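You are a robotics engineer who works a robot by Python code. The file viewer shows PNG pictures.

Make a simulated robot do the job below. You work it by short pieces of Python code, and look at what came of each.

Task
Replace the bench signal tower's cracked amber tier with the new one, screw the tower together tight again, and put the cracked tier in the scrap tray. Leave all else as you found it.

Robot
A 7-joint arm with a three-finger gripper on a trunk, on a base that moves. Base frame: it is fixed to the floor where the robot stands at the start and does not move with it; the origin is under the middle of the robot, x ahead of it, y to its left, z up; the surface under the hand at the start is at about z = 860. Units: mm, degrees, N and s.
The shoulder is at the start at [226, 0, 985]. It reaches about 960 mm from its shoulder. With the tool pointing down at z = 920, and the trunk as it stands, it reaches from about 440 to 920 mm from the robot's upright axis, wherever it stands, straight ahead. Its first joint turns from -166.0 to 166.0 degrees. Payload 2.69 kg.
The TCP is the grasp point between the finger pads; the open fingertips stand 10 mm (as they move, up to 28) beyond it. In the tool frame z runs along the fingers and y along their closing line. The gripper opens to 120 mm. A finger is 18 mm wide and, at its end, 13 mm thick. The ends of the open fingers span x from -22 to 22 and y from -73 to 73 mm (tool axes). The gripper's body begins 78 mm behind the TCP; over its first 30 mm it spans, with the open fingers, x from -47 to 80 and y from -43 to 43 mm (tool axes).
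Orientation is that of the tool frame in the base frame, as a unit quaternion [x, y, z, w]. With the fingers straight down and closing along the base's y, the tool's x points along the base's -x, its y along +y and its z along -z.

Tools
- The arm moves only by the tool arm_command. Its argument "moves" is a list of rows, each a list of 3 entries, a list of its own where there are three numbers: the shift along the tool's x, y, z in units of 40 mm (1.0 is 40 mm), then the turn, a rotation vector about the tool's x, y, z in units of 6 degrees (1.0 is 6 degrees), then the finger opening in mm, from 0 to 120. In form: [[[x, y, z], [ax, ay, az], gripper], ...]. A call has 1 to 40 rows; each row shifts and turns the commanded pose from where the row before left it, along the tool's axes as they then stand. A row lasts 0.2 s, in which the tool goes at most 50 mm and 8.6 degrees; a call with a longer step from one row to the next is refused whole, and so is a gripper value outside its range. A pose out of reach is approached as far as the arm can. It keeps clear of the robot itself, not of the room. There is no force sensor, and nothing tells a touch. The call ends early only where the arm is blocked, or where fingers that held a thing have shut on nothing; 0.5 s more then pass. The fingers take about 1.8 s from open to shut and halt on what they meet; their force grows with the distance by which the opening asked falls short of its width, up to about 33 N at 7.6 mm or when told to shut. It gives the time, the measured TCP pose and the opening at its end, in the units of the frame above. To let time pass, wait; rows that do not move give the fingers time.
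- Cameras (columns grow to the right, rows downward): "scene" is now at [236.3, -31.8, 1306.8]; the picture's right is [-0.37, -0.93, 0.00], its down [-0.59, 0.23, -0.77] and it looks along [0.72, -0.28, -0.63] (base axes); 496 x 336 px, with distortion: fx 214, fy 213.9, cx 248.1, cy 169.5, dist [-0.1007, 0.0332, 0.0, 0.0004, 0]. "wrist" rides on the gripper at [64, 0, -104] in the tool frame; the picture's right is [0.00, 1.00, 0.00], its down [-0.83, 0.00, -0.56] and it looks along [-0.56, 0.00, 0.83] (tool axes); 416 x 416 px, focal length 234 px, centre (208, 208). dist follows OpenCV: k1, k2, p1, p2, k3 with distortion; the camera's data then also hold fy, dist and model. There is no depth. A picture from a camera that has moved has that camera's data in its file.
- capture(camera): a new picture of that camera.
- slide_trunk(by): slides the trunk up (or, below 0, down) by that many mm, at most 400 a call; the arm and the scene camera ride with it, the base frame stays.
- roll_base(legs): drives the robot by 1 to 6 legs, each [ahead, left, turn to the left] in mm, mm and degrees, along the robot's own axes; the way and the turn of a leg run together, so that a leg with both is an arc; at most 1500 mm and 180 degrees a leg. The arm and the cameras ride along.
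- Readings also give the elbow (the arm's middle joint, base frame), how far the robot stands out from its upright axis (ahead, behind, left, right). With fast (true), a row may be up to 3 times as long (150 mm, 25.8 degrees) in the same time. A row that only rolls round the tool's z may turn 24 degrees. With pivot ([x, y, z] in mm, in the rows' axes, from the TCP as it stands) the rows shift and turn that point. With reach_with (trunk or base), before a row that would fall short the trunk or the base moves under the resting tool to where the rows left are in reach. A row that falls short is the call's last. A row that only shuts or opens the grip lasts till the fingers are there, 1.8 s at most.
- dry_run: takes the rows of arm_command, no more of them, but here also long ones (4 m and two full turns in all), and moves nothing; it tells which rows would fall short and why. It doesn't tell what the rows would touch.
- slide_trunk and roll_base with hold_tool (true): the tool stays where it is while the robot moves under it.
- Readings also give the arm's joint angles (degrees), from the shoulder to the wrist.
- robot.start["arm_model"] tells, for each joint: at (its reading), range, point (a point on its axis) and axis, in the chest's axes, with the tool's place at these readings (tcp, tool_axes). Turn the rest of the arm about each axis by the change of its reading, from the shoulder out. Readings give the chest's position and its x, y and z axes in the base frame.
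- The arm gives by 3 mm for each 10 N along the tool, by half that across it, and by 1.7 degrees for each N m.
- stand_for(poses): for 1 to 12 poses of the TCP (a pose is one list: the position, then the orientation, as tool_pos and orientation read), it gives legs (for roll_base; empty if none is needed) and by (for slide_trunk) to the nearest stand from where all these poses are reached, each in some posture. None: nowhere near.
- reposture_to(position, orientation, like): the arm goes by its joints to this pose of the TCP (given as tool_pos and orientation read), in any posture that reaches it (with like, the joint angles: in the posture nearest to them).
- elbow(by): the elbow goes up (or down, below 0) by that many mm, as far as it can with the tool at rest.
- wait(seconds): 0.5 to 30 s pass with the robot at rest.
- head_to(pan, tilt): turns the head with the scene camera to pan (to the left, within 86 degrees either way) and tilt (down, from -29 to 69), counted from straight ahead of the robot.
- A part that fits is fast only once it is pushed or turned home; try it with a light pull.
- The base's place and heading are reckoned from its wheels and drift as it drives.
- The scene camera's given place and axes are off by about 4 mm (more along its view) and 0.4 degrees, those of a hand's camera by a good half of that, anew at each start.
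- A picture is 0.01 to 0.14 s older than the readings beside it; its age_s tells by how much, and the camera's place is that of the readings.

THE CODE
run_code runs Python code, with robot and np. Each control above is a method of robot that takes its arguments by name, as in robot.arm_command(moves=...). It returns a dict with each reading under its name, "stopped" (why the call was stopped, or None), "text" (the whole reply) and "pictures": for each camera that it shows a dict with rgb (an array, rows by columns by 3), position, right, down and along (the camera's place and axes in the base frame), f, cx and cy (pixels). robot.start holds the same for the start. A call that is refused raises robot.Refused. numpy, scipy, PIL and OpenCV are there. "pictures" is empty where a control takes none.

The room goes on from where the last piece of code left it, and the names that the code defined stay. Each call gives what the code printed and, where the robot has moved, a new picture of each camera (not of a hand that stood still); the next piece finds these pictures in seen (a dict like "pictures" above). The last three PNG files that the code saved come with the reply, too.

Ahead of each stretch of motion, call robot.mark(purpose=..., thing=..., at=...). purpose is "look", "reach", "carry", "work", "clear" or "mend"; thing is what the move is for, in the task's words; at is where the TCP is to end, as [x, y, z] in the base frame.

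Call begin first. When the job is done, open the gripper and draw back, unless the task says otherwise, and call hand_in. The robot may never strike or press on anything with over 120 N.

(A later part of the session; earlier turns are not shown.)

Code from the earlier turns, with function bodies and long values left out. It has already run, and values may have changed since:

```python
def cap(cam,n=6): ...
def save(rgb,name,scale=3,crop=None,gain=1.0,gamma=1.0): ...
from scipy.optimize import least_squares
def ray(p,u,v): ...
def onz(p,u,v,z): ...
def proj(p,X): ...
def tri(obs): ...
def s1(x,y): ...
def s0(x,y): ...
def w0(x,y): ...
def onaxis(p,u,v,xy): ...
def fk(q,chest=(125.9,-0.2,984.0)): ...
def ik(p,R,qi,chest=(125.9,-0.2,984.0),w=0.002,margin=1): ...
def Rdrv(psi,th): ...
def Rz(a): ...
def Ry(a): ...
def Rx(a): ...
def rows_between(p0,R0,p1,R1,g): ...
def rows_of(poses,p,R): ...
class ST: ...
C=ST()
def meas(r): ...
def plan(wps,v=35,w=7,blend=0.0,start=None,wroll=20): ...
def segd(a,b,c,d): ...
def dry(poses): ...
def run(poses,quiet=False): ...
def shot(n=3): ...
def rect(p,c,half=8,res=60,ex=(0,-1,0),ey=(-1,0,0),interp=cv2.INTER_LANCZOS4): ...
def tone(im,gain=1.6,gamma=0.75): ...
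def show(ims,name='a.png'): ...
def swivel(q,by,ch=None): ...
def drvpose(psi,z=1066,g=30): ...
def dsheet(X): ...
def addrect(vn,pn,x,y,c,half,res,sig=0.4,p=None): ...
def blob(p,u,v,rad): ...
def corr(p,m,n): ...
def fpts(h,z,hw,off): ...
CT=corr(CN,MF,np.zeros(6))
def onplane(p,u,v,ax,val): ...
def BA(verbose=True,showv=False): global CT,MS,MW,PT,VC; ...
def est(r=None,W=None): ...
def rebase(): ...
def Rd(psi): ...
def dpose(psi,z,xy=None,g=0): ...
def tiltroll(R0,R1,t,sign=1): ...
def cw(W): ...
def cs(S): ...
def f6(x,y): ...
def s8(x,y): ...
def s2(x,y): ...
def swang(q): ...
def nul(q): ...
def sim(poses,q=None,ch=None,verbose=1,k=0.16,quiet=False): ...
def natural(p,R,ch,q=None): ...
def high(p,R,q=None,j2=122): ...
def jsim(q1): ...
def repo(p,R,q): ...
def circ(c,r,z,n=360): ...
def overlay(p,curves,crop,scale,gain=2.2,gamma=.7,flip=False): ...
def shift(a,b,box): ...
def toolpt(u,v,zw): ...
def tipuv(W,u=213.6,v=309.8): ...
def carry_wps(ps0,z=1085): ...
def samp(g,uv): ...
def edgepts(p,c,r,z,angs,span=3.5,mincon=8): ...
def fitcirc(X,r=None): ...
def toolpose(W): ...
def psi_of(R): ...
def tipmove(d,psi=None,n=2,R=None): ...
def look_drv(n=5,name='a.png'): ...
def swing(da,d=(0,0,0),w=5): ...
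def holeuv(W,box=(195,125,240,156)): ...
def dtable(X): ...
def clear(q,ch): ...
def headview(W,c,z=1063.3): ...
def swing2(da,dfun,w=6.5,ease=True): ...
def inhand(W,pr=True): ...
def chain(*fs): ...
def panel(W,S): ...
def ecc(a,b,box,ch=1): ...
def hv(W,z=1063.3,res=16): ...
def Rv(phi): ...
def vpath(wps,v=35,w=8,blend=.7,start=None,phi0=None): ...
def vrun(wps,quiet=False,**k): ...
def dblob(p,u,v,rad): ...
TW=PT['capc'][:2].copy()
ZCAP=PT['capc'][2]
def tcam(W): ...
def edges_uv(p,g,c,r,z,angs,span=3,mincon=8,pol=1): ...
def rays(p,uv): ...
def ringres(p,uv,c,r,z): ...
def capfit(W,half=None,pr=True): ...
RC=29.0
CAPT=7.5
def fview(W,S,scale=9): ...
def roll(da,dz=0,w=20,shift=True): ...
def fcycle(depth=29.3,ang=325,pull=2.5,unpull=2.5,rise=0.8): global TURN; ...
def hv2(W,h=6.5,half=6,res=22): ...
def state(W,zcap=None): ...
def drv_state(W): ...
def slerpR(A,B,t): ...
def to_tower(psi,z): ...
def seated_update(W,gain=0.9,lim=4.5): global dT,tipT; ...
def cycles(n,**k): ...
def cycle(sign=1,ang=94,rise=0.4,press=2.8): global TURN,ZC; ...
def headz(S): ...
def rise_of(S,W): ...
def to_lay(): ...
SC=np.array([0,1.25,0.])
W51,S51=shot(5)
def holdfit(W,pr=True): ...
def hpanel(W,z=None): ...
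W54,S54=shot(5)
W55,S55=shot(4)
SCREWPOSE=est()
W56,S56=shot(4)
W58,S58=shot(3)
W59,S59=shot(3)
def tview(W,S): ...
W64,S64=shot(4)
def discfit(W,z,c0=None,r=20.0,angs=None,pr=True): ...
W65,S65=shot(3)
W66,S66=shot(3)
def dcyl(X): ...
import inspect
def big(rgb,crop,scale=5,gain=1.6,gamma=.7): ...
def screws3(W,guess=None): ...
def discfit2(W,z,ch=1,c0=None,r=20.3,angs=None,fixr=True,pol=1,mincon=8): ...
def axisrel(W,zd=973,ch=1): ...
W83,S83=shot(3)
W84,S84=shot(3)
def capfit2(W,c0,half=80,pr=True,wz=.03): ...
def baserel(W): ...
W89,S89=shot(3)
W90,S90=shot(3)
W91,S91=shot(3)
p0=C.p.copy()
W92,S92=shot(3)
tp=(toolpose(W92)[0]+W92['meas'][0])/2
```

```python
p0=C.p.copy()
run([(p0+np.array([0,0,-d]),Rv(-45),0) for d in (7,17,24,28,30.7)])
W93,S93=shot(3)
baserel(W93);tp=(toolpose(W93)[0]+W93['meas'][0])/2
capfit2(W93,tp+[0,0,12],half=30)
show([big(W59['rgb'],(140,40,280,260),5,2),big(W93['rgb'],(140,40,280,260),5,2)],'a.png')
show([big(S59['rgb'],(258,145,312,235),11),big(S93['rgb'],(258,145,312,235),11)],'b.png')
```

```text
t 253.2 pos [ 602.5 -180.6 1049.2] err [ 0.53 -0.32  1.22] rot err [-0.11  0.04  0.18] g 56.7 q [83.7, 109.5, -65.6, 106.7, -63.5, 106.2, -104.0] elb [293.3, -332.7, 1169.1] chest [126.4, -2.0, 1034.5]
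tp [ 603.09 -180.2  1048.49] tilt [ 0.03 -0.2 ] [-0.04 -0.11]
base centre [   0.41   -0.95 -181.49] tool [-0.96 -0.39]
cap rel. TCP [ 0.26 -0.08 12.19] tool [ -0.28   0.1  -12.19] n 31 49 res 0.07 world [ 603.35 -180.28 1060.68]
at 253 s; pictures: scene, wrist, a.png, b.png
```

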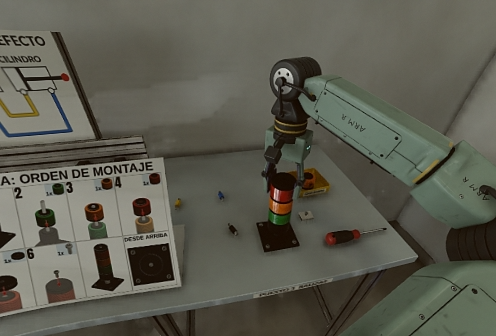

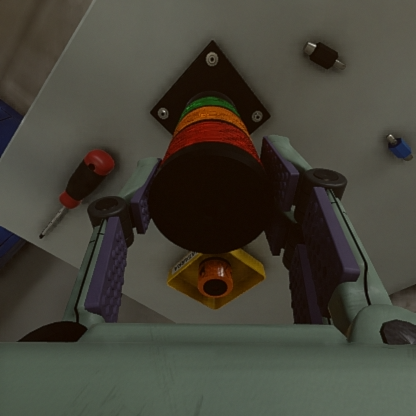

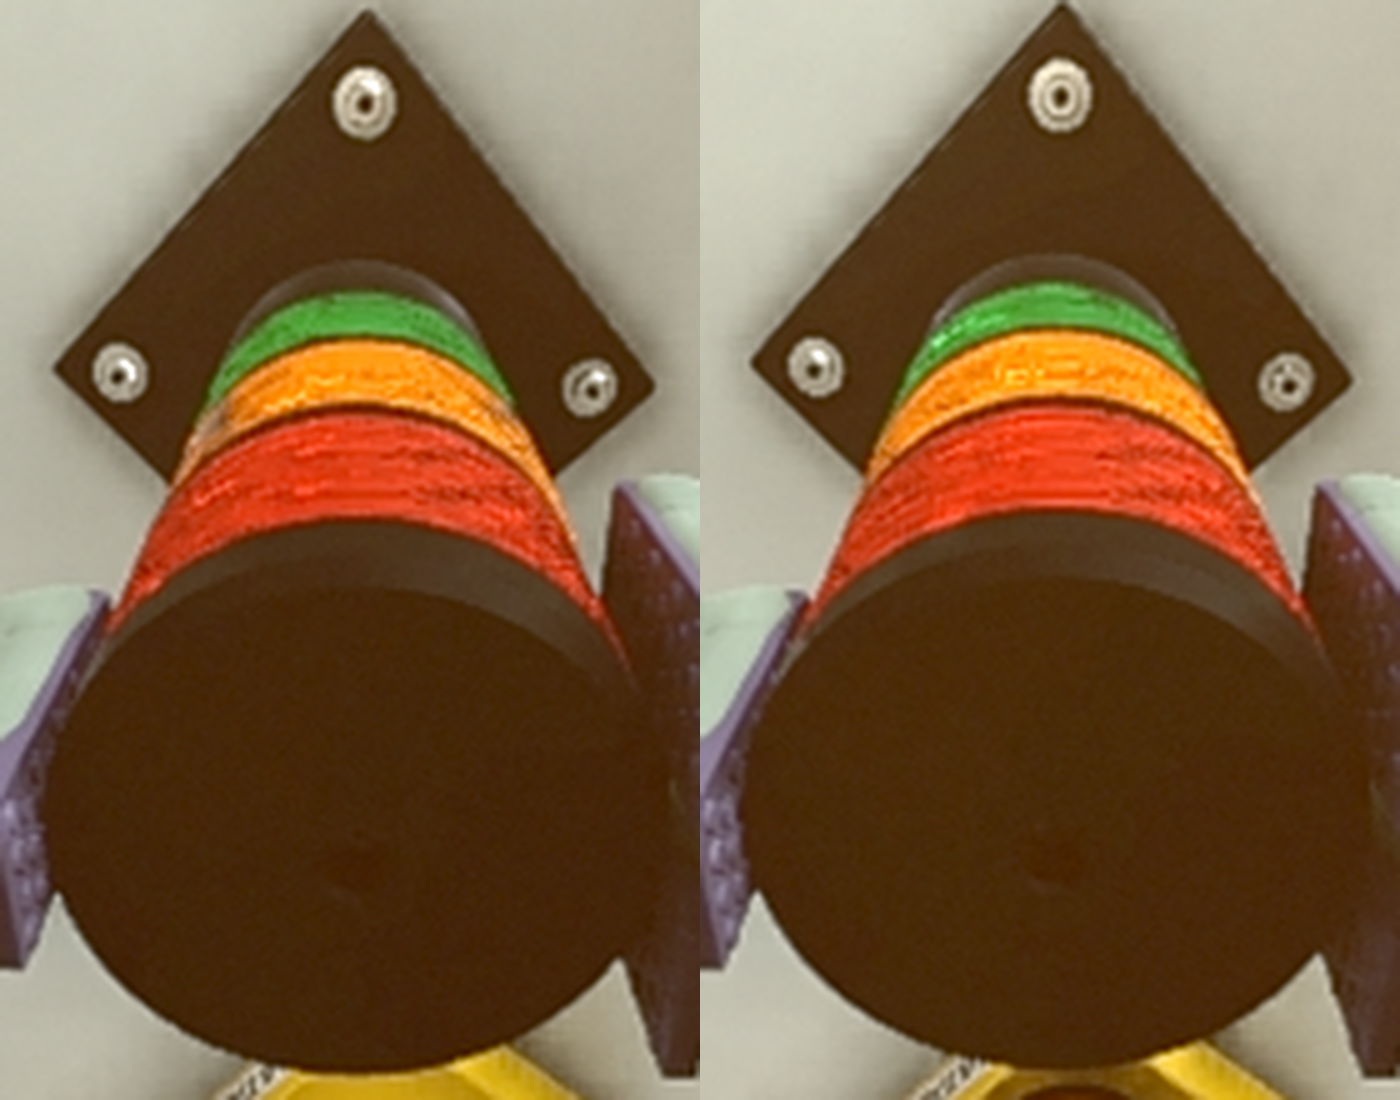

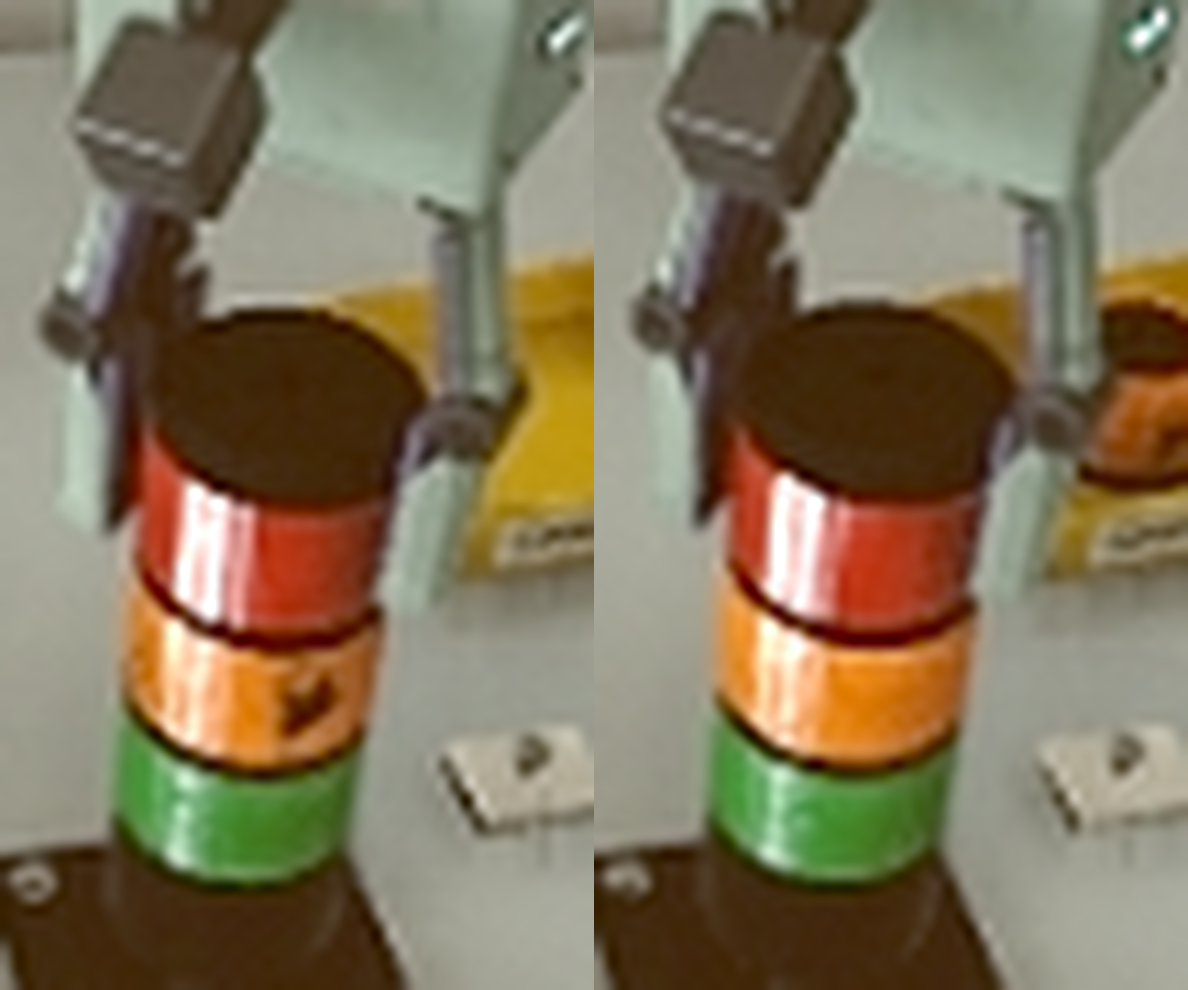

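```python
p0=C.p+np.array([-.3,-.5,-1.0])
run([(p0,Rv(-45),0)],quiet=True)
robot.mark(purpose="clear",thing="red tier with cap",at=[float(TW[0]),float(TW[1]),1105])
run([(p0,Rv(-45),76)])
W94,S94=shot(3)
baserel(W94);tp=(toolpose(W94)[0]+W94['meas'][0])/2
capfit2(W94,tp+[0,0,12],half=40)
for W in (W58,):
    baserel(W);tp=(toolpose(W)[0]+W['meas'][0])/2;capfit2(W,tp+[0,0,12],half=40)
for W in (W64,W65,W66,W83,W84):
    baserel(W);p,R=tcam(W);tp=(toolpose(W)[0]+W['meas'][0])/2
    u,v=proj(p,np.r_[TW,1053]-tp);rad=234*4.3/np.linalg.norm(np.r_[TW,1053]-tp-p['position'])
    u,v=dblob(W,u,v,rad);u,v=dblob(W,u,v,rad);X=onz(p,u,v,1053-tp[2]);print('   rod hole',u,v,X,'tool',(Rv(-45).T@X)[:2])
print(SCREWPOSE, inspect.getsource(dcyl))
```

```text
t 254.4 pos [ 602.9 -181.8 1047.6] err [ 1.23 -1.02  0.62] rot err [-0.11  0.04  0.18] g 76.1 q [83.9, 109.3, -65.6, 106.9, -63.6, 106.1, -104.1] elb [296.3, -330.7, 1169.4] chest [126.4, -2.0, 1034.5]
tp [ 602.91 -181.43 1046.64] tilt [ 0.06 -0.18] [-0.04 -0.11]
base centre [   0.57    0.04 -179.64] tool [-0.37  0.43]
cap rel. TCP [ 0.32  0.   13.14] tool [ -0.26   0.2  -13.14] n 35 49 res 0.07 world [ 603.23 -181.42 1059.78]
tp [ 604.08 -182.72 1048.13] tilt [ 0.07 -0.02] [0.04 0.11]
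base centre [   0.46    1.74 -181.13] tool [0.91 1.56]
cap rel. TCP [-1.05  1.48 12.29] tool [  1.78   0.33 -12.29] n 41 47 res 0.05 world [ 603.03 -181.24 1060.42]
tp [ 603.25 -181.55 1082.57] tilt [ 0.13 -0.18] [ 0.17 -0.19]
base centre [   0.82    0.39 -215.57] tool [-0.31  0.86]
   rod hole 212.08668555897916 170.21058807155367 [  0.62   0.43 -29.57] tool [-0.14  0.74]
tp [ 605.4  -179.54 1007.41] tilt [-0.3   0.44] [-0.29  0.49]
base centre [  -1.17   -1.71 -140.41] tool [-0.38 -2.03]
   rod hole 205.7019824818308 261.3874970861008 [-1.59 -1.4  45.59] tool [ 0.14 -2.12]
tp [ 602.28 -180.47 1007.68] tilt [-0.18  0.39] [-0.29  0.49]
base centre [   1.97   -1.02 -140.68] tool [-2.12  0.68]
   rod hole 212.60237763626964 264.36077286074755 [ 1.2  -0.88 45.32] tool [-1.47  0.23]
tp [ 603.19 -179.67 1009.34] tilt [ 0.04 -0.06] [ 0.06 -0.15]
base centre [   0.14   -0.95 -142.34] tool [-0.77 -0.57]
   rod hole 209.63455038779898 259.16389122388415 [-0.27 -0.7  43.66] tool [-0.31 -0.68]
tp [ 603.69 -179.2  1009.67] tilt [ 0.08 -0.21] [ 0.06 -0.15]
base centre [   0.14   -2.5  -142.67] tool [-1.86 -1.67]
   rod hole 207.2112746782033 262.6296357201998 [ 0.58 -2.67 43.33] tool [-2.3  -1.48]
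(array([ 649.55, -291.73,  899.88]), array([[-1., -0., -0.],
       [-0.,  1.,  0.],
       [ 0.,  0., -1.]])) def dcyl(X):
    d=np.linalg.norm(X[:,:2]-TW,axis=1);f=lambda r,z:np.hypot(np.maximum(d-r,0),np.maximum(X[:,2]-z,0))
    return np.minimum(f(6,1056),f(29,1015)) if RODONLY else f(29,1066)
at 254 s; pictures: scene, wrist
```

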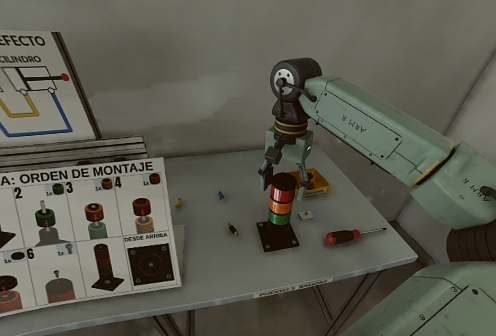

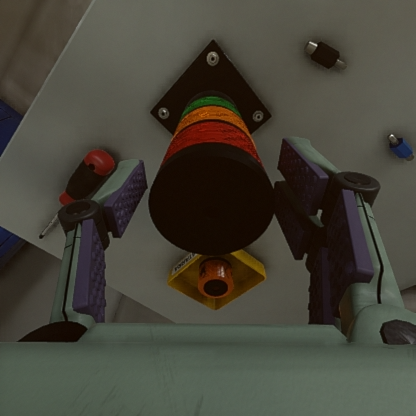

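```python
RODONLY=False
rebase();p0=C.p.copy()
PH=-8
tg=np.r_[650.8,-291.6,0]-Rv(PH)@SC;tg[2]=0;print(SC,tg)
wps=[(np.r_[p0[:2],1100],-45,76),(np.r_[612,-203,1112],-38,50),(tg+[0,-4,1095],-16,20),(tg+[0,0,1020],PH,20),(tg+[0,0,922],PH,20)]
ps=vpath(wps,v=32,blend=.5)
sim(ps);print([p[2] for p in ps]);print(dry(ps))
for k in range(50,58): W=globals().get('W%d'%k); print(k,W['meas'][0] if W else None, np.round(W['q']) if W else None)
```

```text
[0.   1.25 0.  ] [ 650.63 -292.84    0.  ]
0 [ 603. -181. 1061.] [  82.  107.  -62.  105.  -65.  110. -102.] e0.0 elb [ 306. -333. 1157.] tow 29 sheet 205
1 [ 604. -184. 1090.] [  80.  107.  -59.  102.  -64.  115. -103.] e0.0 elb [ 317. -329. 1159.] tow 57 sheet 215
2 [ 610. -199. 1107.] [  80.  110.  -60.   97.  -64.  115. -112.] e0.0 elb [ 314. -323. 1176.] tow 74 sheet 227
3 [ 621. -224. 1108.] [  80.  111.  -62.   93.  -65.  115. -123.] e0.0 elb [ 314. -322. 1178.] tow 76 sheet 227
4 [ 632. -251. 1103.] [  80.  110.  -64.   89.  -68.  115. -135.] e0.0 elb [ 317. -323. 1175.] tow 79 sheet 227
5 [ 643. -277. 1098.] [  79.  110.  -65.   84.  -71.  115. -146.] e0.0 elb [ 323. -323. 1170.] tow 87 sheet 227
6 [ 650. -294. 1083.] [  78.  108.  -66.   83.  -74.  115. -153.] e0.0 elb [ 327. -327. 1158.] tow 86 sheet 227
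7 [ 651. -295. 1056.] [  79.  104.  -66.   86.  -76.  114. -155.] e0.0 elb [ 326. -334. 1136.] tow 69 sheet 224
8 [ 651. -293. 1026.] [  79.  101.  -67.   89.  -79.  113. -157.] e0.0 elb [ 324. -341. 1115.] tow 51 sheet 199
9 [ 651. -293.  997.] [  80.   98.  -68.   92.  -81.  111. -157.] e0.0 elb [ 320. -346. 1096.] tow 42 sheet 169
10 [ 651. -293.  967.] [  81.   95.  -70.   94.  -83.  109. -156.] e0.0 elb [ 315. -350. 1079.] tow 40 sheet 139
11 [ 651. -293.  937.] [  82.   93.  -73.   96.  -85.  107. -156.] e0.0 elb [ 310. -353. 1065.] tow 40 sheet 109
12 [ 651. -293.  922.] [  82.   93.  -74.   97.  -85.  105. -156.] e0.0 elb [ 307. -354. 1061.] tow 40 sheet 94
   min clear [28.82 94.4 ] max err 0.0
[76, 76, 50, 20, 20, 20, 20, 20, 20, 20, 20, 20, 20]
every row is in reach
50 [ 602.5 -183.2 1125.9] [  80.  113.  -59.   97.  -61.  115. -160.]
51 [ 652.1 -292.6  922.8] [  84.  100.  -81.   97.  -79.   97. -165.]
52 [ 648.4 -293.8  908.7] [  84.   99.  -82.   98.  -80.   97. -166.]
53 [ 650.5 -293.5  907. ] [  84.   99.  -82.   98.  -80.   97. -165.]
54 [ 650.1 -291.8  903.4] [  84.   99.  -82.   98.  -80.   96. -165.]
55 [ 649.2 -291.9  900.1] [  84.   98.  -83.   98.  -80.   96. -165.]
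56 [ 650.8 -291.5  899.4] [  84.   98.  -83.   98.  -80.   96. -165.]
57 [ 602.8 -182.  1099.8] [  82.  113.  -62.  101.  -61.  111. -105.]
at 254 s; pictures: scene, wrist
```

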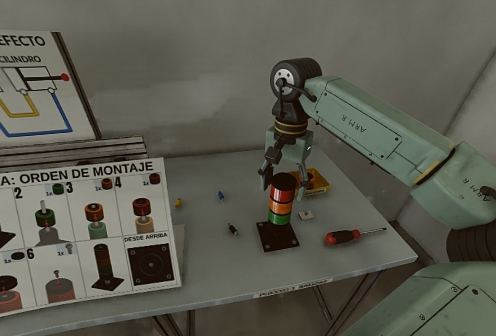

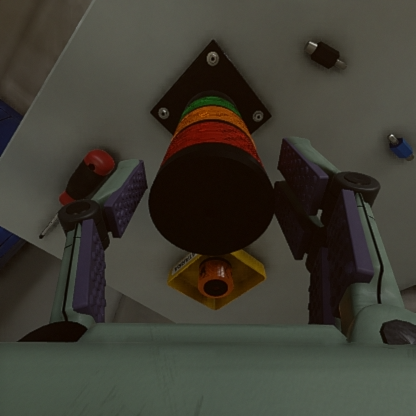

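```python
robot.mark(purpose="reach",thing="tower screw",at=[650.6,-292.8,900.5])
run(ps);C.phi=PH
W95,S95=shot(4)
show([big(W95['rgb'],(170,90,250,190),8,2.2),big(W56['rgb'],(170,90,250,190),8,2.2)],'a.png')
```

```text
t 257.4 pos [ 650.7 -291.9  923.2] err [0.07 0.94 1.2 ] rot err [-0.22  0.13 -0.38] g 19.9 q [83.7, 99.8, -80.6, 96.6, -79.2, 98.2, -157.1] elb [302.0, -348.6, 1103.5] chest [126.5, -2.1, 1035.1]
at 257 s; pictures: scene, wrist, a.png
```

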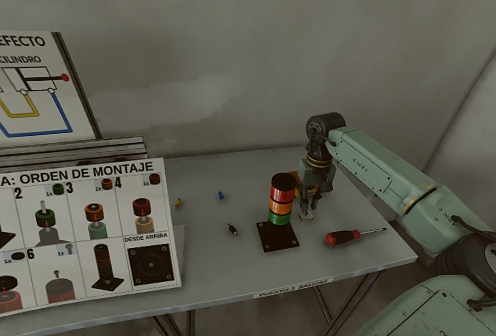

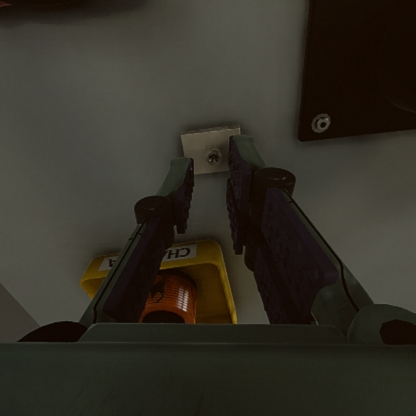

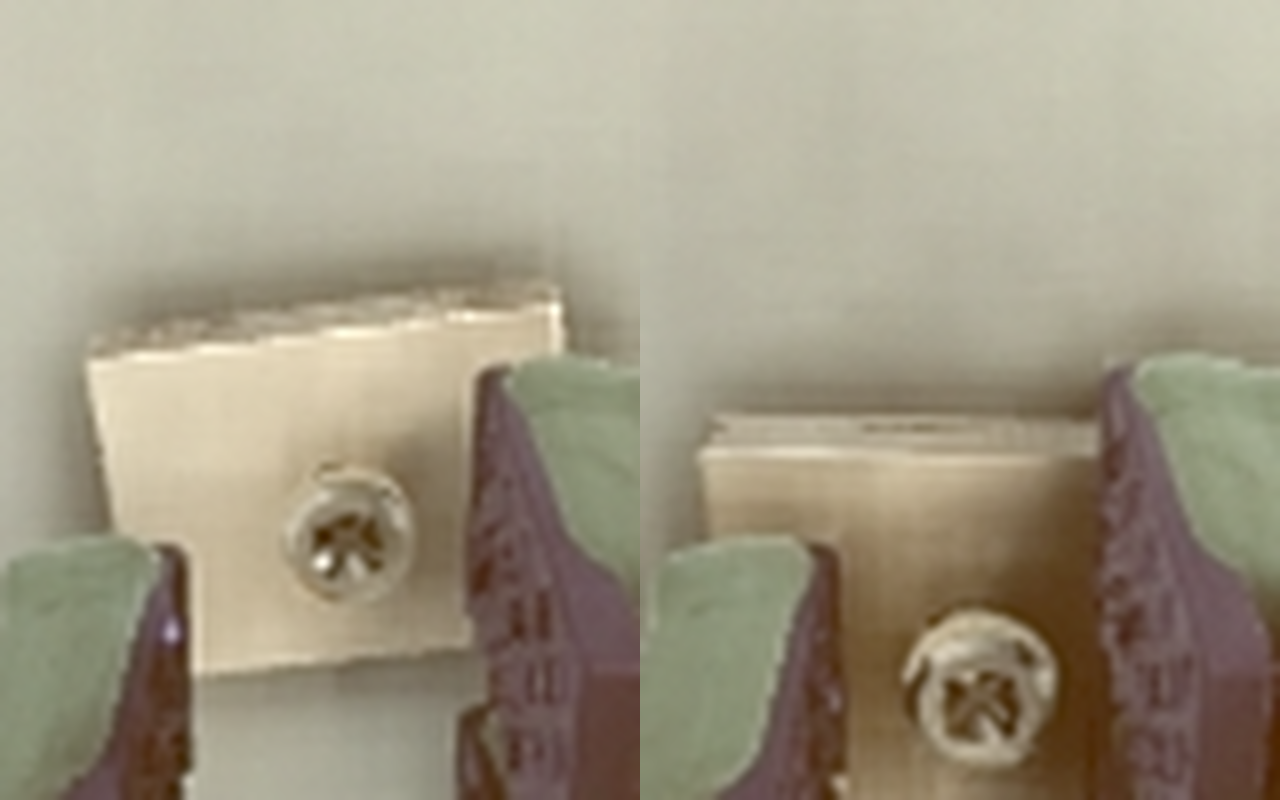

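```python
for W,uv in ((W95,(213.25,157.9)),(W56,(212.6,177.9))):
    p,R=tcam(W);tp=(toolpose(W)[0]+W['meas'][0])/2
    X=onz(p,*uv,880-tp[2]);print(tp,X,X+tp,'tool',R.T@X)
show([big(W['rgb'],(185,150,240,200),7,2.2) for W in (W51,W54,W55,W56)],'a.png')
```

```text
[ 651.44 -292.84  923.72] [ -2.12   1.82 -43.72] [ 649.33 -291.02  880.  ] tool [ 2.25  1.62 43.73]
[ 649.96 -291.92  898.15] [ -0.54   0.98 -18.15] [ 649.42 -290.93  880.  ] tool [ 0.46  0.95 18.16]
at 257 s; pictures: a.png
```

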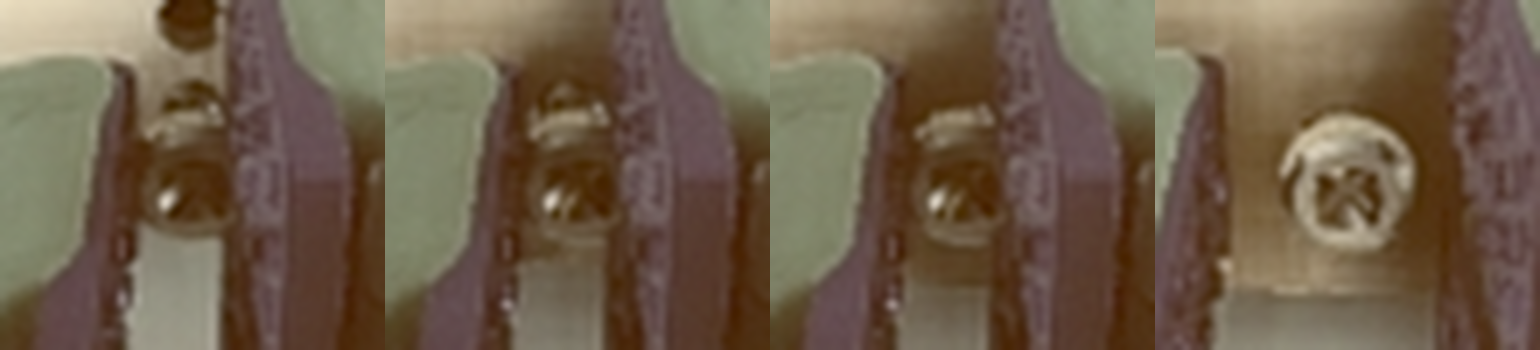

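```python
rebase();p0=C.p.copy();d=Rv(PH)@np.array([2.0,.35,0])
run([(p0+d*.8+[0,0,-7],Rv(PH),20),(p0+d+[0,0,-17],Rv(PH),20),(p0+d+[0,0,-23],Rv(PH),20)])
W96,S96=shot(4)
show([big(W96['rgb'],(180,140,245,200),10,2.2),big(W56['rgb'],(180,140,245,200),10,2.2)],'a.png')
```

```text
t 258.5 pos [ 647.2 -294.3  899.8] err [-2.31 -1.96 -0.94] rot err [ 0.2  -0.36 -0.02] g 19.9 q [84.8, 97.8, -82.1, 98.7, -81.0, 96.1, -157.2] elb [291.7, -350.9, 1088.5] chest [126.4, -2.0, 1035.1]
at 258 s; pictures: scene, wrist, a.png
```

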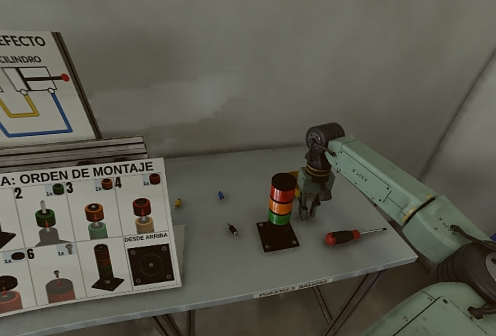

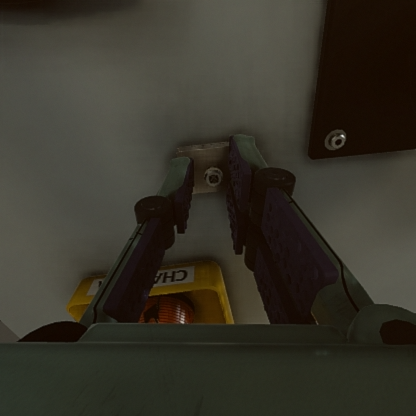

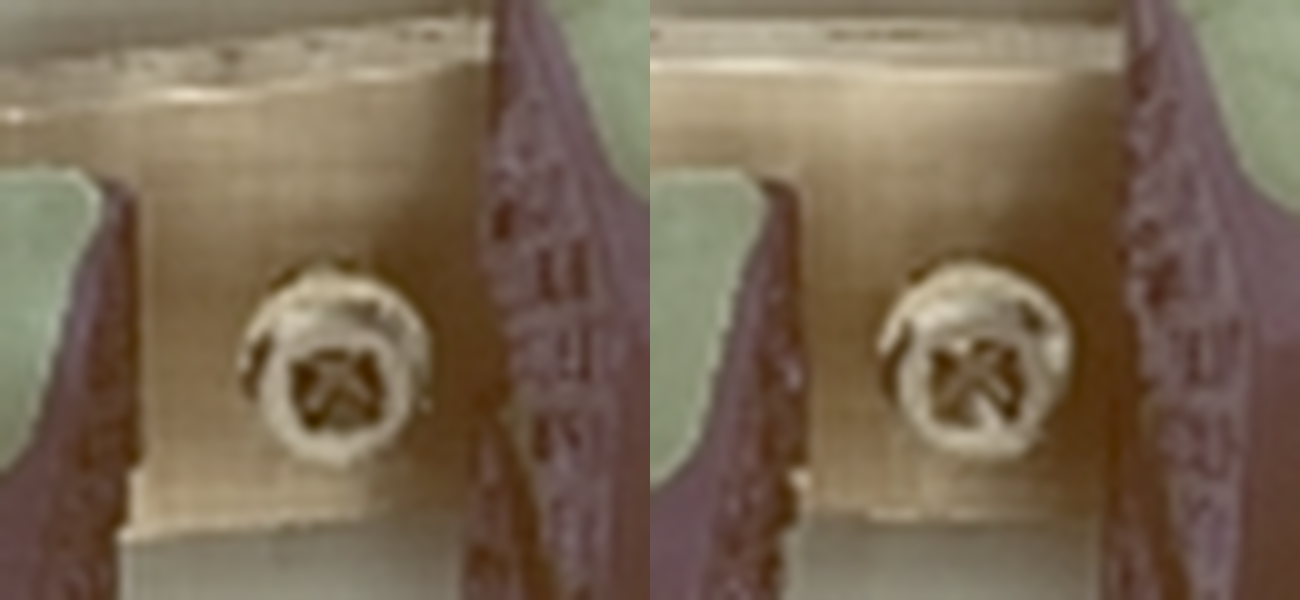

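```python
for W,uv in ((W95,(213.25,157.9)),(W96,(213.7,178.8)),(W56,(212.7,177.9))):
    p,R=tcam(W);tp=(toolpose(W)[0]+W['meas'][0])/2
    X=onz(p,*uv,880-tp[2]);print(tp,toolpose(W)[0],X+tp,'tool',R.T@X)
    u,v=proj(p,np.array([643.0,-219.5,867])-tp);u,v=blob(W,u,v,13);B=onz(p,u,v,867-tp[2]);print('    plate screw',u,v,B+tp,'dist',np.linalg.norm((B-X)[:2]))
```

```text
[ 651.44 -292.84  923.72] [ 652.18 -293.78  924.25] [ 649.33 -291.02  880.  ] tool [ 2.25  1.62 43.73]
    plate screw 321.13926275310143 123.16754704371482 [ 640.6  -218.64  867.  ] dist 72.9041049170342
[ 648.36 -293.84  899.71] [ 649.52 -293.39  899.61] [ 649.59 -292.33  880.  ] tool [-0.89  1.62 19.72]
    plate screw 335.8183838912885 139.86821032927736 [ 640.89 -220.    867.  ] dist 72.84831028266234
[ 649.96 -291.92  898.15] [ 649.11 -292.33  896.9 ] [ 649.42 -290.88  880.  ] tool [ 0.46  1.01 18.16]
    plate screw 334.7992705510772 154.57697723837964 [ 640.87 -218.53  867.  ] dist 72.84920712558825
at 258 s; pictures: none, as the robot has not moved
```

```python
p0=C.p+Rv(PH)@np.array([-.9,.35,-.5])
run([(p0,Rv(PH),15),(p0,Rv(PH),0)])
W97,S97=shot(4)
show([big(W97['rgb'],(180,140,245,200),10,2.6),big(W55['rgb'],(180,140,245,200),10,2.6)],'a.png')
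```

```text
t 259.5 pos [ 650.6 -292.6  900.7] err [ 0.15 -0.48 -0.54] rot err [ 0.09 -0.35 -0.02] g 8.4 q [84.7, 97.8, -82.2, 98.5, -81.0, 96.1, -157.1] elb [293.8, -351.9, 1091.0] chest [126.4, -2.0, 1035.1]
at 260 s; pictures: scene, wrist, a.png
```

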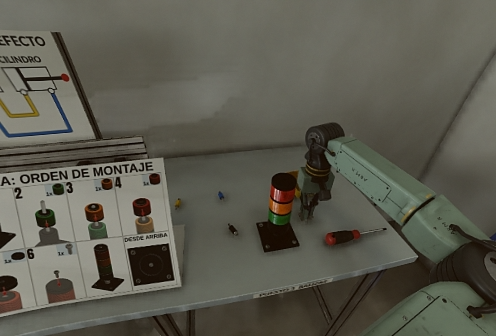

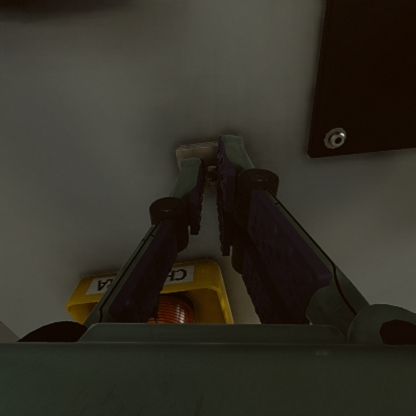

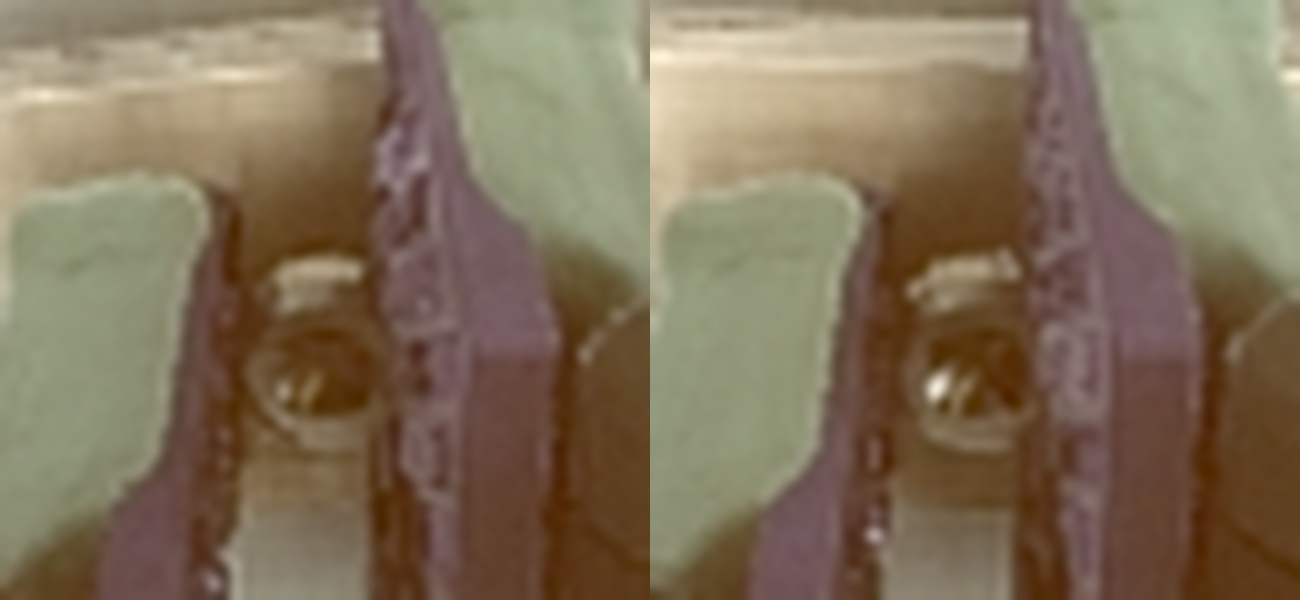

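```python
robot.mark(purpose="carry",thing="tower screw",at=[float(TW[0]),float(TW[1])-1.2,1090])
p0=C.p.copy()
run([(p0+[0,0,5],Rv(PH),0),(p0+[0,0,14],Rv(PH),0),(p0+[0,0,23],Rv(PH),0)])
W98,S98=shot(6)
show([big(W98['rgb'],(185,140,240,195),12,2.6),big(W51['rgb'],(185,140,240,195),12,2.6)],'a.png')
show([big(S98['rgb'],(285,190,325,230),16,1.6),big(S51['rgb'],(285,190,325,230),16,1.6)],'b.png')
```

```text
t 260.5 pos [ 647.7 -292.7  926.1] err [-2.75 -0.58  1.86] rot err [ 0.2  -0.36 -0.02] g 8.4 q [84.6, 99.7, -80.1, 97.5, -79.0, 98.0, -157.4] elb [295.9, -349.4, 1102.1] chest [126.4, -2.0, 1035.1]
at 261 s; pictures: scene, wrist, a.png, b.png
```

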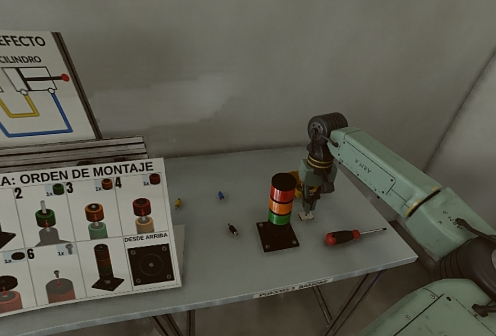

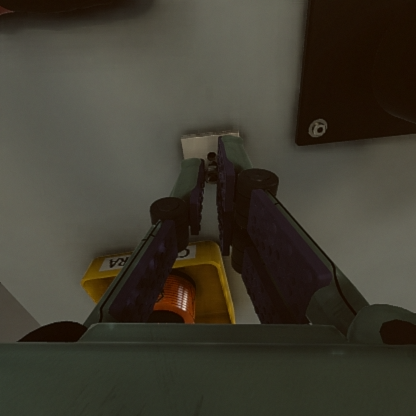

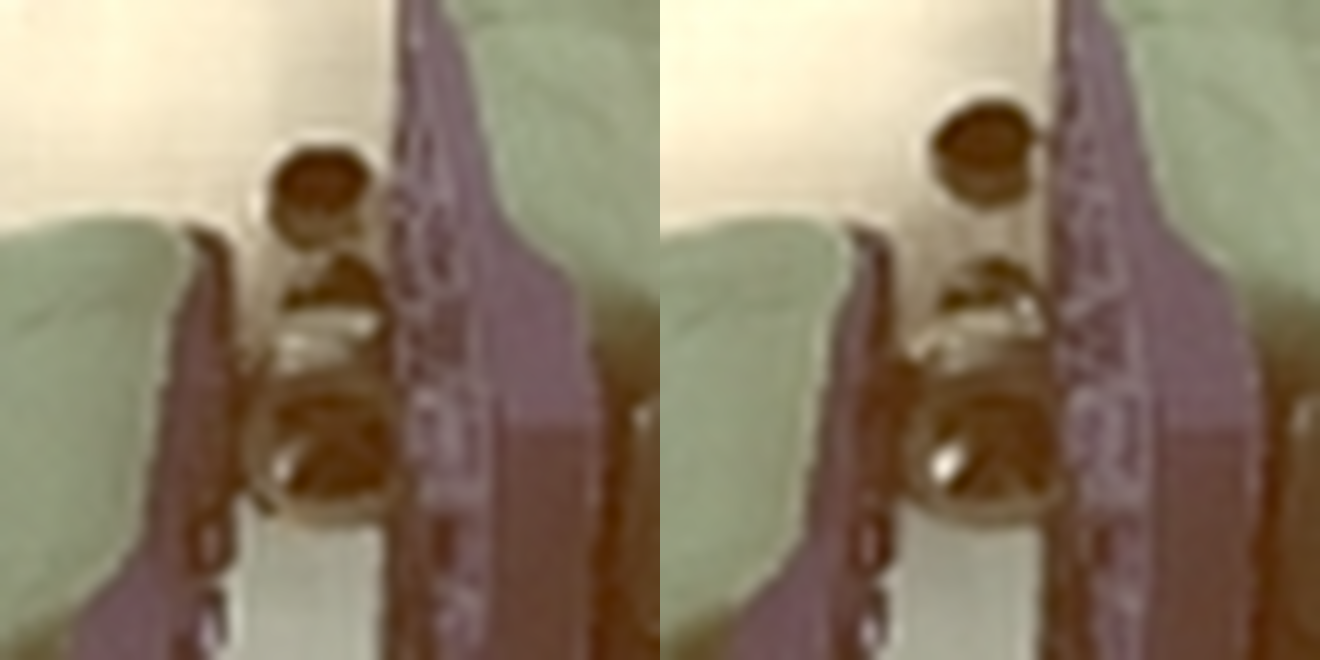

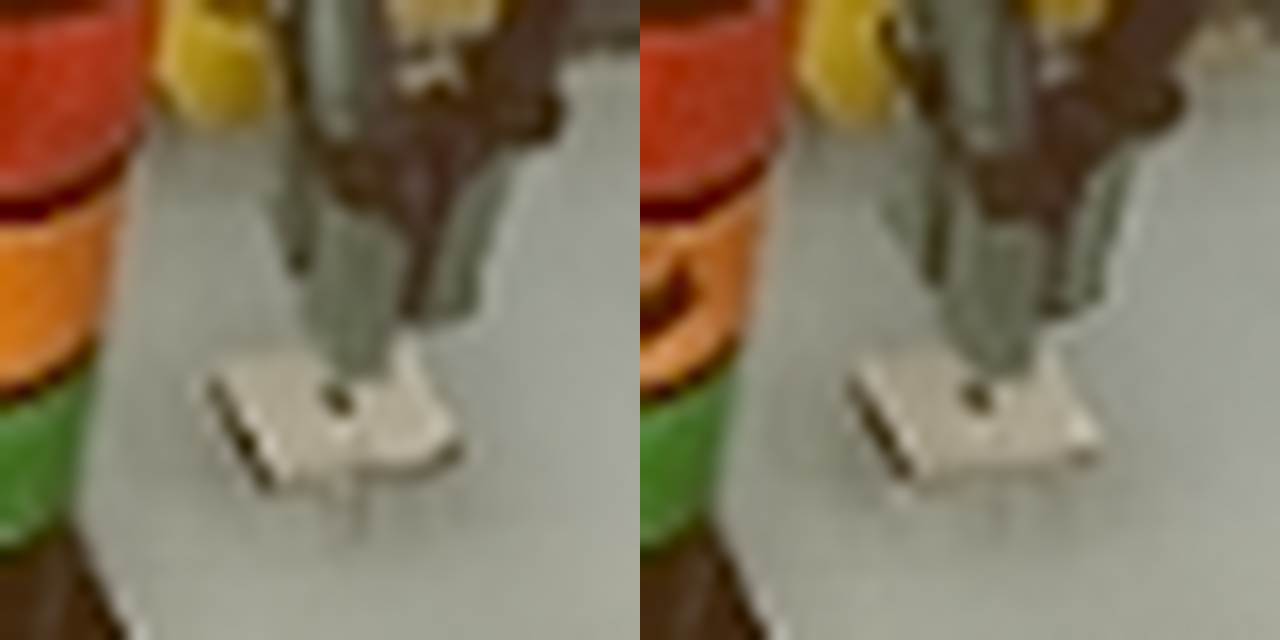

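```python
STIP=np.array([-.3,1.3,38.7])
rebase();p0=C.p.copy();PH0=14
tg=np.r_[TW,1107]-Rv(PH0)@SC
wps=[(np.r_[p0[:2],1095],0,0),(np.r_[632,-248,1126],6,0),(np.r_[tg[:2],1124],PH0,0),(tg,PH0,0)]
ps=vpath(wps,v=32,blend=.55)
sim(ps);print(dry(ps))
if sim.m[0]>25 and sim.e<1:
    run(ps);C.phi=PH0
    W99,S99=shot(6)
    c=capfit(W99,6)
    show([big(W99['rgb'],(150,100,270,230),7,3)],'a.png')
```

```text
0 [ 648. -293.  942.] [  84.  100.  -78.   97.  -78.  100. -158.] e0.0 elb [ 298. -350. 1105.] tow 39 sheet 114
1 [ 648. -293.  973.] [  83.  101.  -75.   95.  -77.  104. -160.] e0.0 elb [ 302. -346. 1115.] tow 39 sheet 145
2 [ 648. -293. 1004.] [  82.  103.  -72.   92.  -76.  107. -162.] e0.0 elb [ 308. -343. 1125.] tow 42 sheet 177
3 [ 648. -293. 1036.] [  80.  104.  -69.   89.  -76.  111. -164.] e0.0 elb [ 316. -338. 1134.] tow 55 sheet 208
4 [ 648. -292. 1067.] [  79.  105.  -66.   85.  -75.  115. -166.] e0.0 elb [ 325. -333. 1144.] tow 73 sheet 227
5 [ 645. -285. 1095.] [  79.  109.  -66.   83.  -72.  115. -168.] e0.0 elb [ 324. -324. 1168.] tow 89 sheet 227
6 [ 638. -265. 1114.] [  79.  112.  -65.   85.  -68.  115. -168.] e0.0 elb [ 320. -318. 1185.] tow 95 sheet 227
7 [ 628. -238. 1124.] [  80.  114.  -64.   88.  -65.  115. -168.] e0.0 elb [ 315. -315. 1194.] tow 95 sheet 227
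8 [ 616. -210. 1125.] [  80.  113.  -61.   93.  -63.  115. -166.] e0.0 elb [ 313. -316. 1193.] tow 92 sheet 227
9 [ 606. -188. 1117.] [  80.  112.  -59.   97.  -62.  115. -164.] e0.0 elb [ 314. -320. 1185.] tow 84 sheet 227
10 [ 604. -182. 1107.] [  80.  110.  -59.  100.  -63.  115. -162.] e0.0 elb [ 315. -323. 1175.] tow 74 sheet 223
   min clear [ 39.06 114.02] max err 0.0
every row is in reach
t 263.2 pos [ 606.1 -180.5 1104.2] err [ 2.33  1.76 -2.8 ] rot err [-0.04  0.34 -0.33] g 8.0 q [81.1, 112.8, -61.8, 99.3, -60.7, 111.8, -163.9] elb [307.6, -316.7, 1192.1] chest [126.1, 0.7, 1036.4]
cap rel. TCP [ -2.71  -0.71 -44.06] tool [ 2.6  -0.11 44.08] n 13 49 res 0.09 by readings [ -3.85  -0.33 -42.3 ]
at 263 s; pictures: scene, wrist, a.png
```

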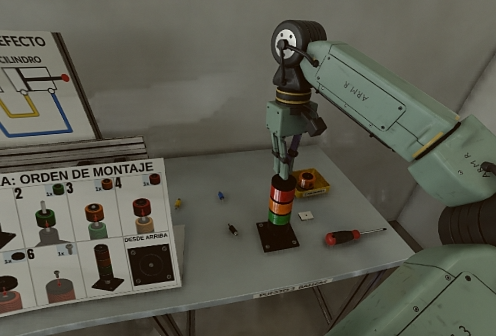

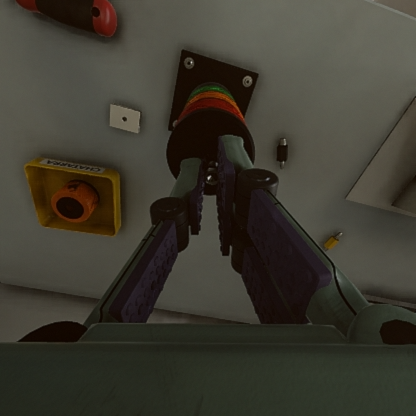

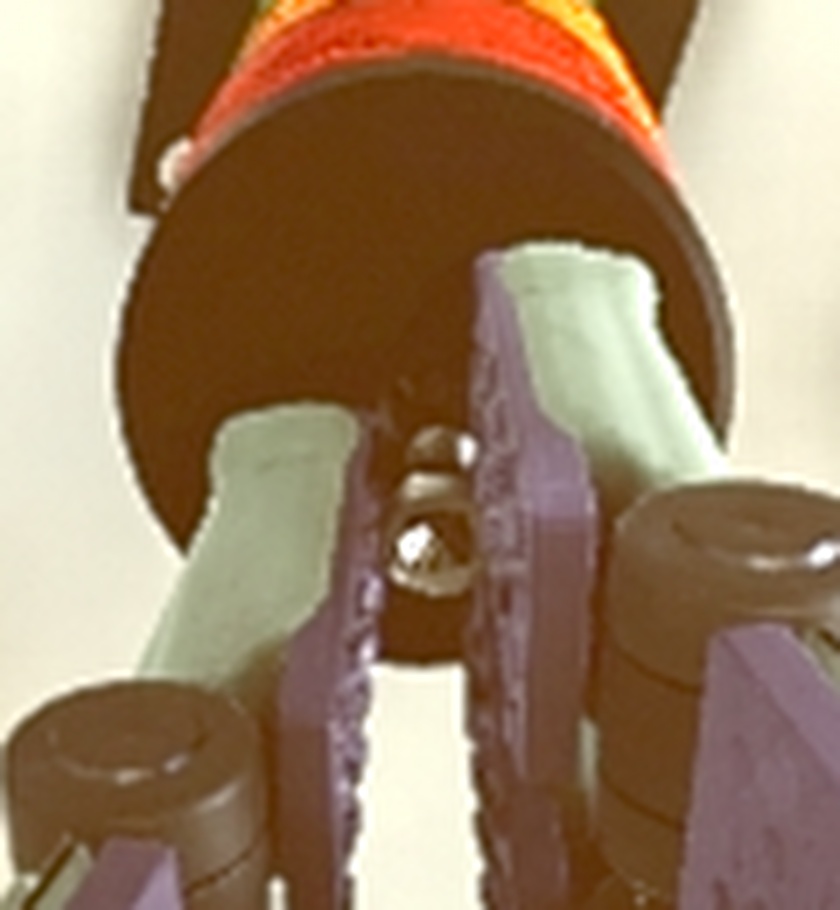

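```python
def capfit3(W,half=6,pr=True,side=True):
    p,R=tcam(W);tp=(toolpose(W)[0]+W['meas'][0])/2;c=capfit(W,half,False);f=np.degrees(np.arctan2(-R[1,0],-R[0,0]));z0=ZCAP-tp[2]
    I=W['rgb'].astype(float)
    for it in range(2):
        an=np.arange(-half,half+.1,1.)
        if side: an=np.r_[an,np.arange(84,108,2.),-np.arange(84,108,2.)]
        far=edges_uv(p,I[...,1],c,RC,c[2],f+an,span=2)
        near=edges_uv(p,I[...,0]-I[...,1],c,RC,c[2]-CAPT,f+180+np.arange(-48,48.1,2.),span=1.8,mincon=6)
        s=least_squares(lambda x:np.r_[ringres(p,far,x,RC,x[2]),ringres(p,near,x,RC,x[2]-CAPT),(x[2]-z0)*.03],c,loss='cauchy',f_scale=.15);c=s.x
    if pr: print('cap rel. TCP',c,'tool',R.T@c,'n',len(far),len(near),'res %.2f'%np.median(np.abs(s.fun)),'world',c+tp)
    return R.T@c
ct=capfit3(W99)
rebase()
d=ct-STIP-[0,0,2.2];print(d)
run([(C.p+C.R@d,Rv(PH0),0)])
W100,S100=shot(8)
ct=capfit3(W100);capfit(W100,6)
def tippanel(W,ct): return overlay(dict(CT,rgb=W['rgb']),[circ(ct,3.45,ct[2],16)],(188,140,236,192),14,4)
show([big(W100['rgb'],(188,140,236,192),14,4),tippanel(W100,ct)],'a.png')
```

```text
cap rel. TCP [ -2.64  -0.66 -44.32] tool [ 2.52 -0.09 44.33] n 37 49 res 0.08 world [ 604.07 -181.27 1059.08]
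[ 2.82 -1.39  3.43]
t 263.8 pos [ 604.8 -182.9 1100.2] err [ 0.53 -0.16  0.24] rot err [ 0.01 -0.11  0.02] g 8.0 q [81.9, 112.1, -61.5, 100.4, -61.2, 111.4, -164.3] elb [304.4, -320.5, 1187.9] chest [126.1, 0.7, 1036.4]
cap rel. TCP [  0.06   1.96 -40.17] tool [-0.42  1.99 40.17] n 36 49 res 0.10 world [ 604.82 -180.58 1060.48]
cap rel. TCP [ -0.03   1.82 -39.86] tool [-0.3   1.87 39.85] n 12 49 res 0.05 by readings [ -1.24   1.14 -40.78]
at 264 s; pictures: scene, wrist, a.png
```

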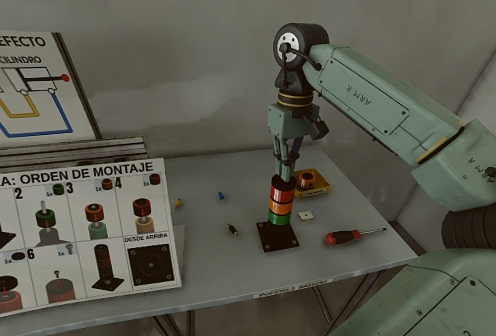

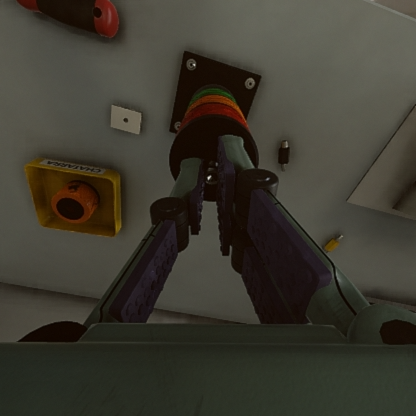

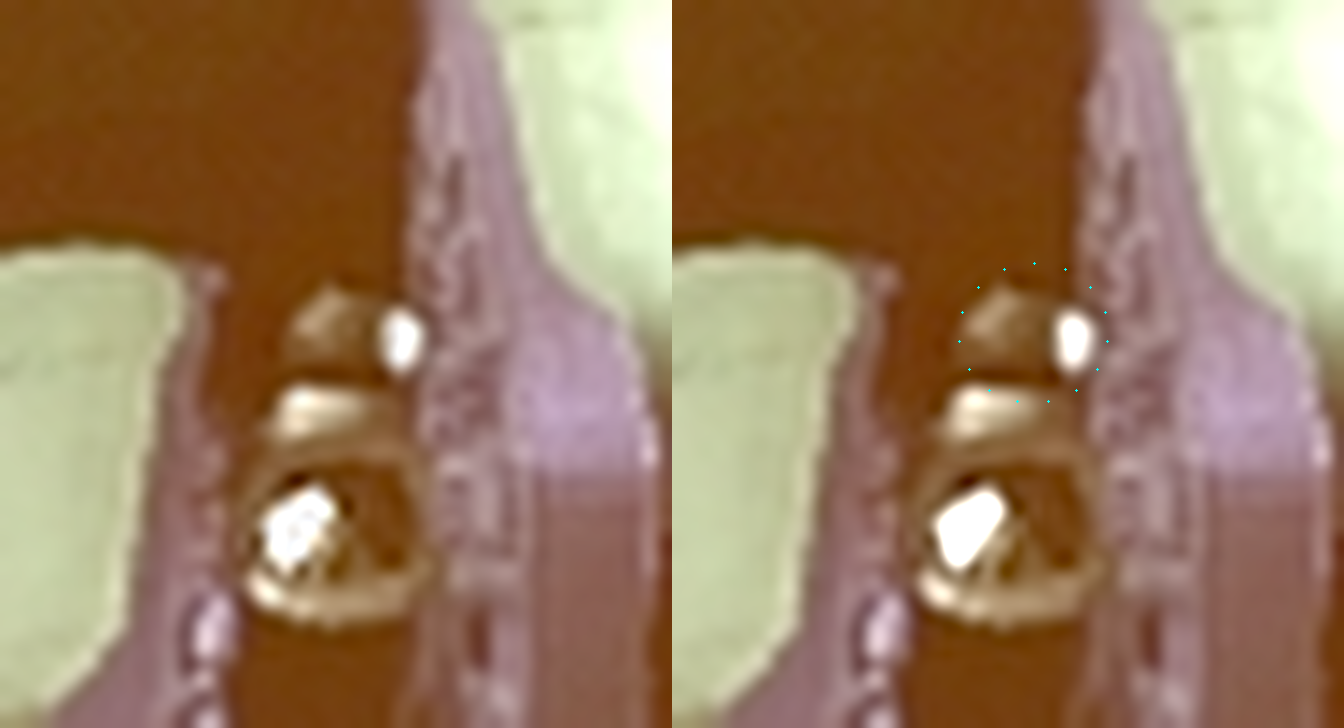

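```python
p0=C.p.copy();R=Rv(PH0)
run([(p0+R@np.array([0,.35,1.5]),R,0),(p0+R@np.array([0,.35,4.5]),R,0)])
W101,S101=shot(6)
ct=capfit3(W101);capfit(W101,6)
show([tippanel(W100,capfit3(W100,pr=False)),tippanel(W101,ct)],'a.png')
```

```text
t 264.6 pos [ 603.4 -183.4 1096.3] err [-0.79 -1.    0.84] rot err [ 0.    0.   -0.11] g 8.0 q [81.9, 111.8, -61.7, 100.9, -61.4, 111.2, -164.1] elb [304.9, -318.9, 1183.6] chest [126.1, 0.7, 1036.4]
cap rel. TCP [ -0.27   1.35 -36.21] tool [-0.05  1.44 36.21] n 36 49 res 0.12 world [ 603.14 -181.34 1059.86]
cap rel. TCP [ -0.4    1.34 -35.85] tool [ 0.08  1.46 35.85] n 13 49 res 0.11 by readings [  0.05   0.94 -35.53]
at 265 s; pictures: scene, wrist, a.png
```

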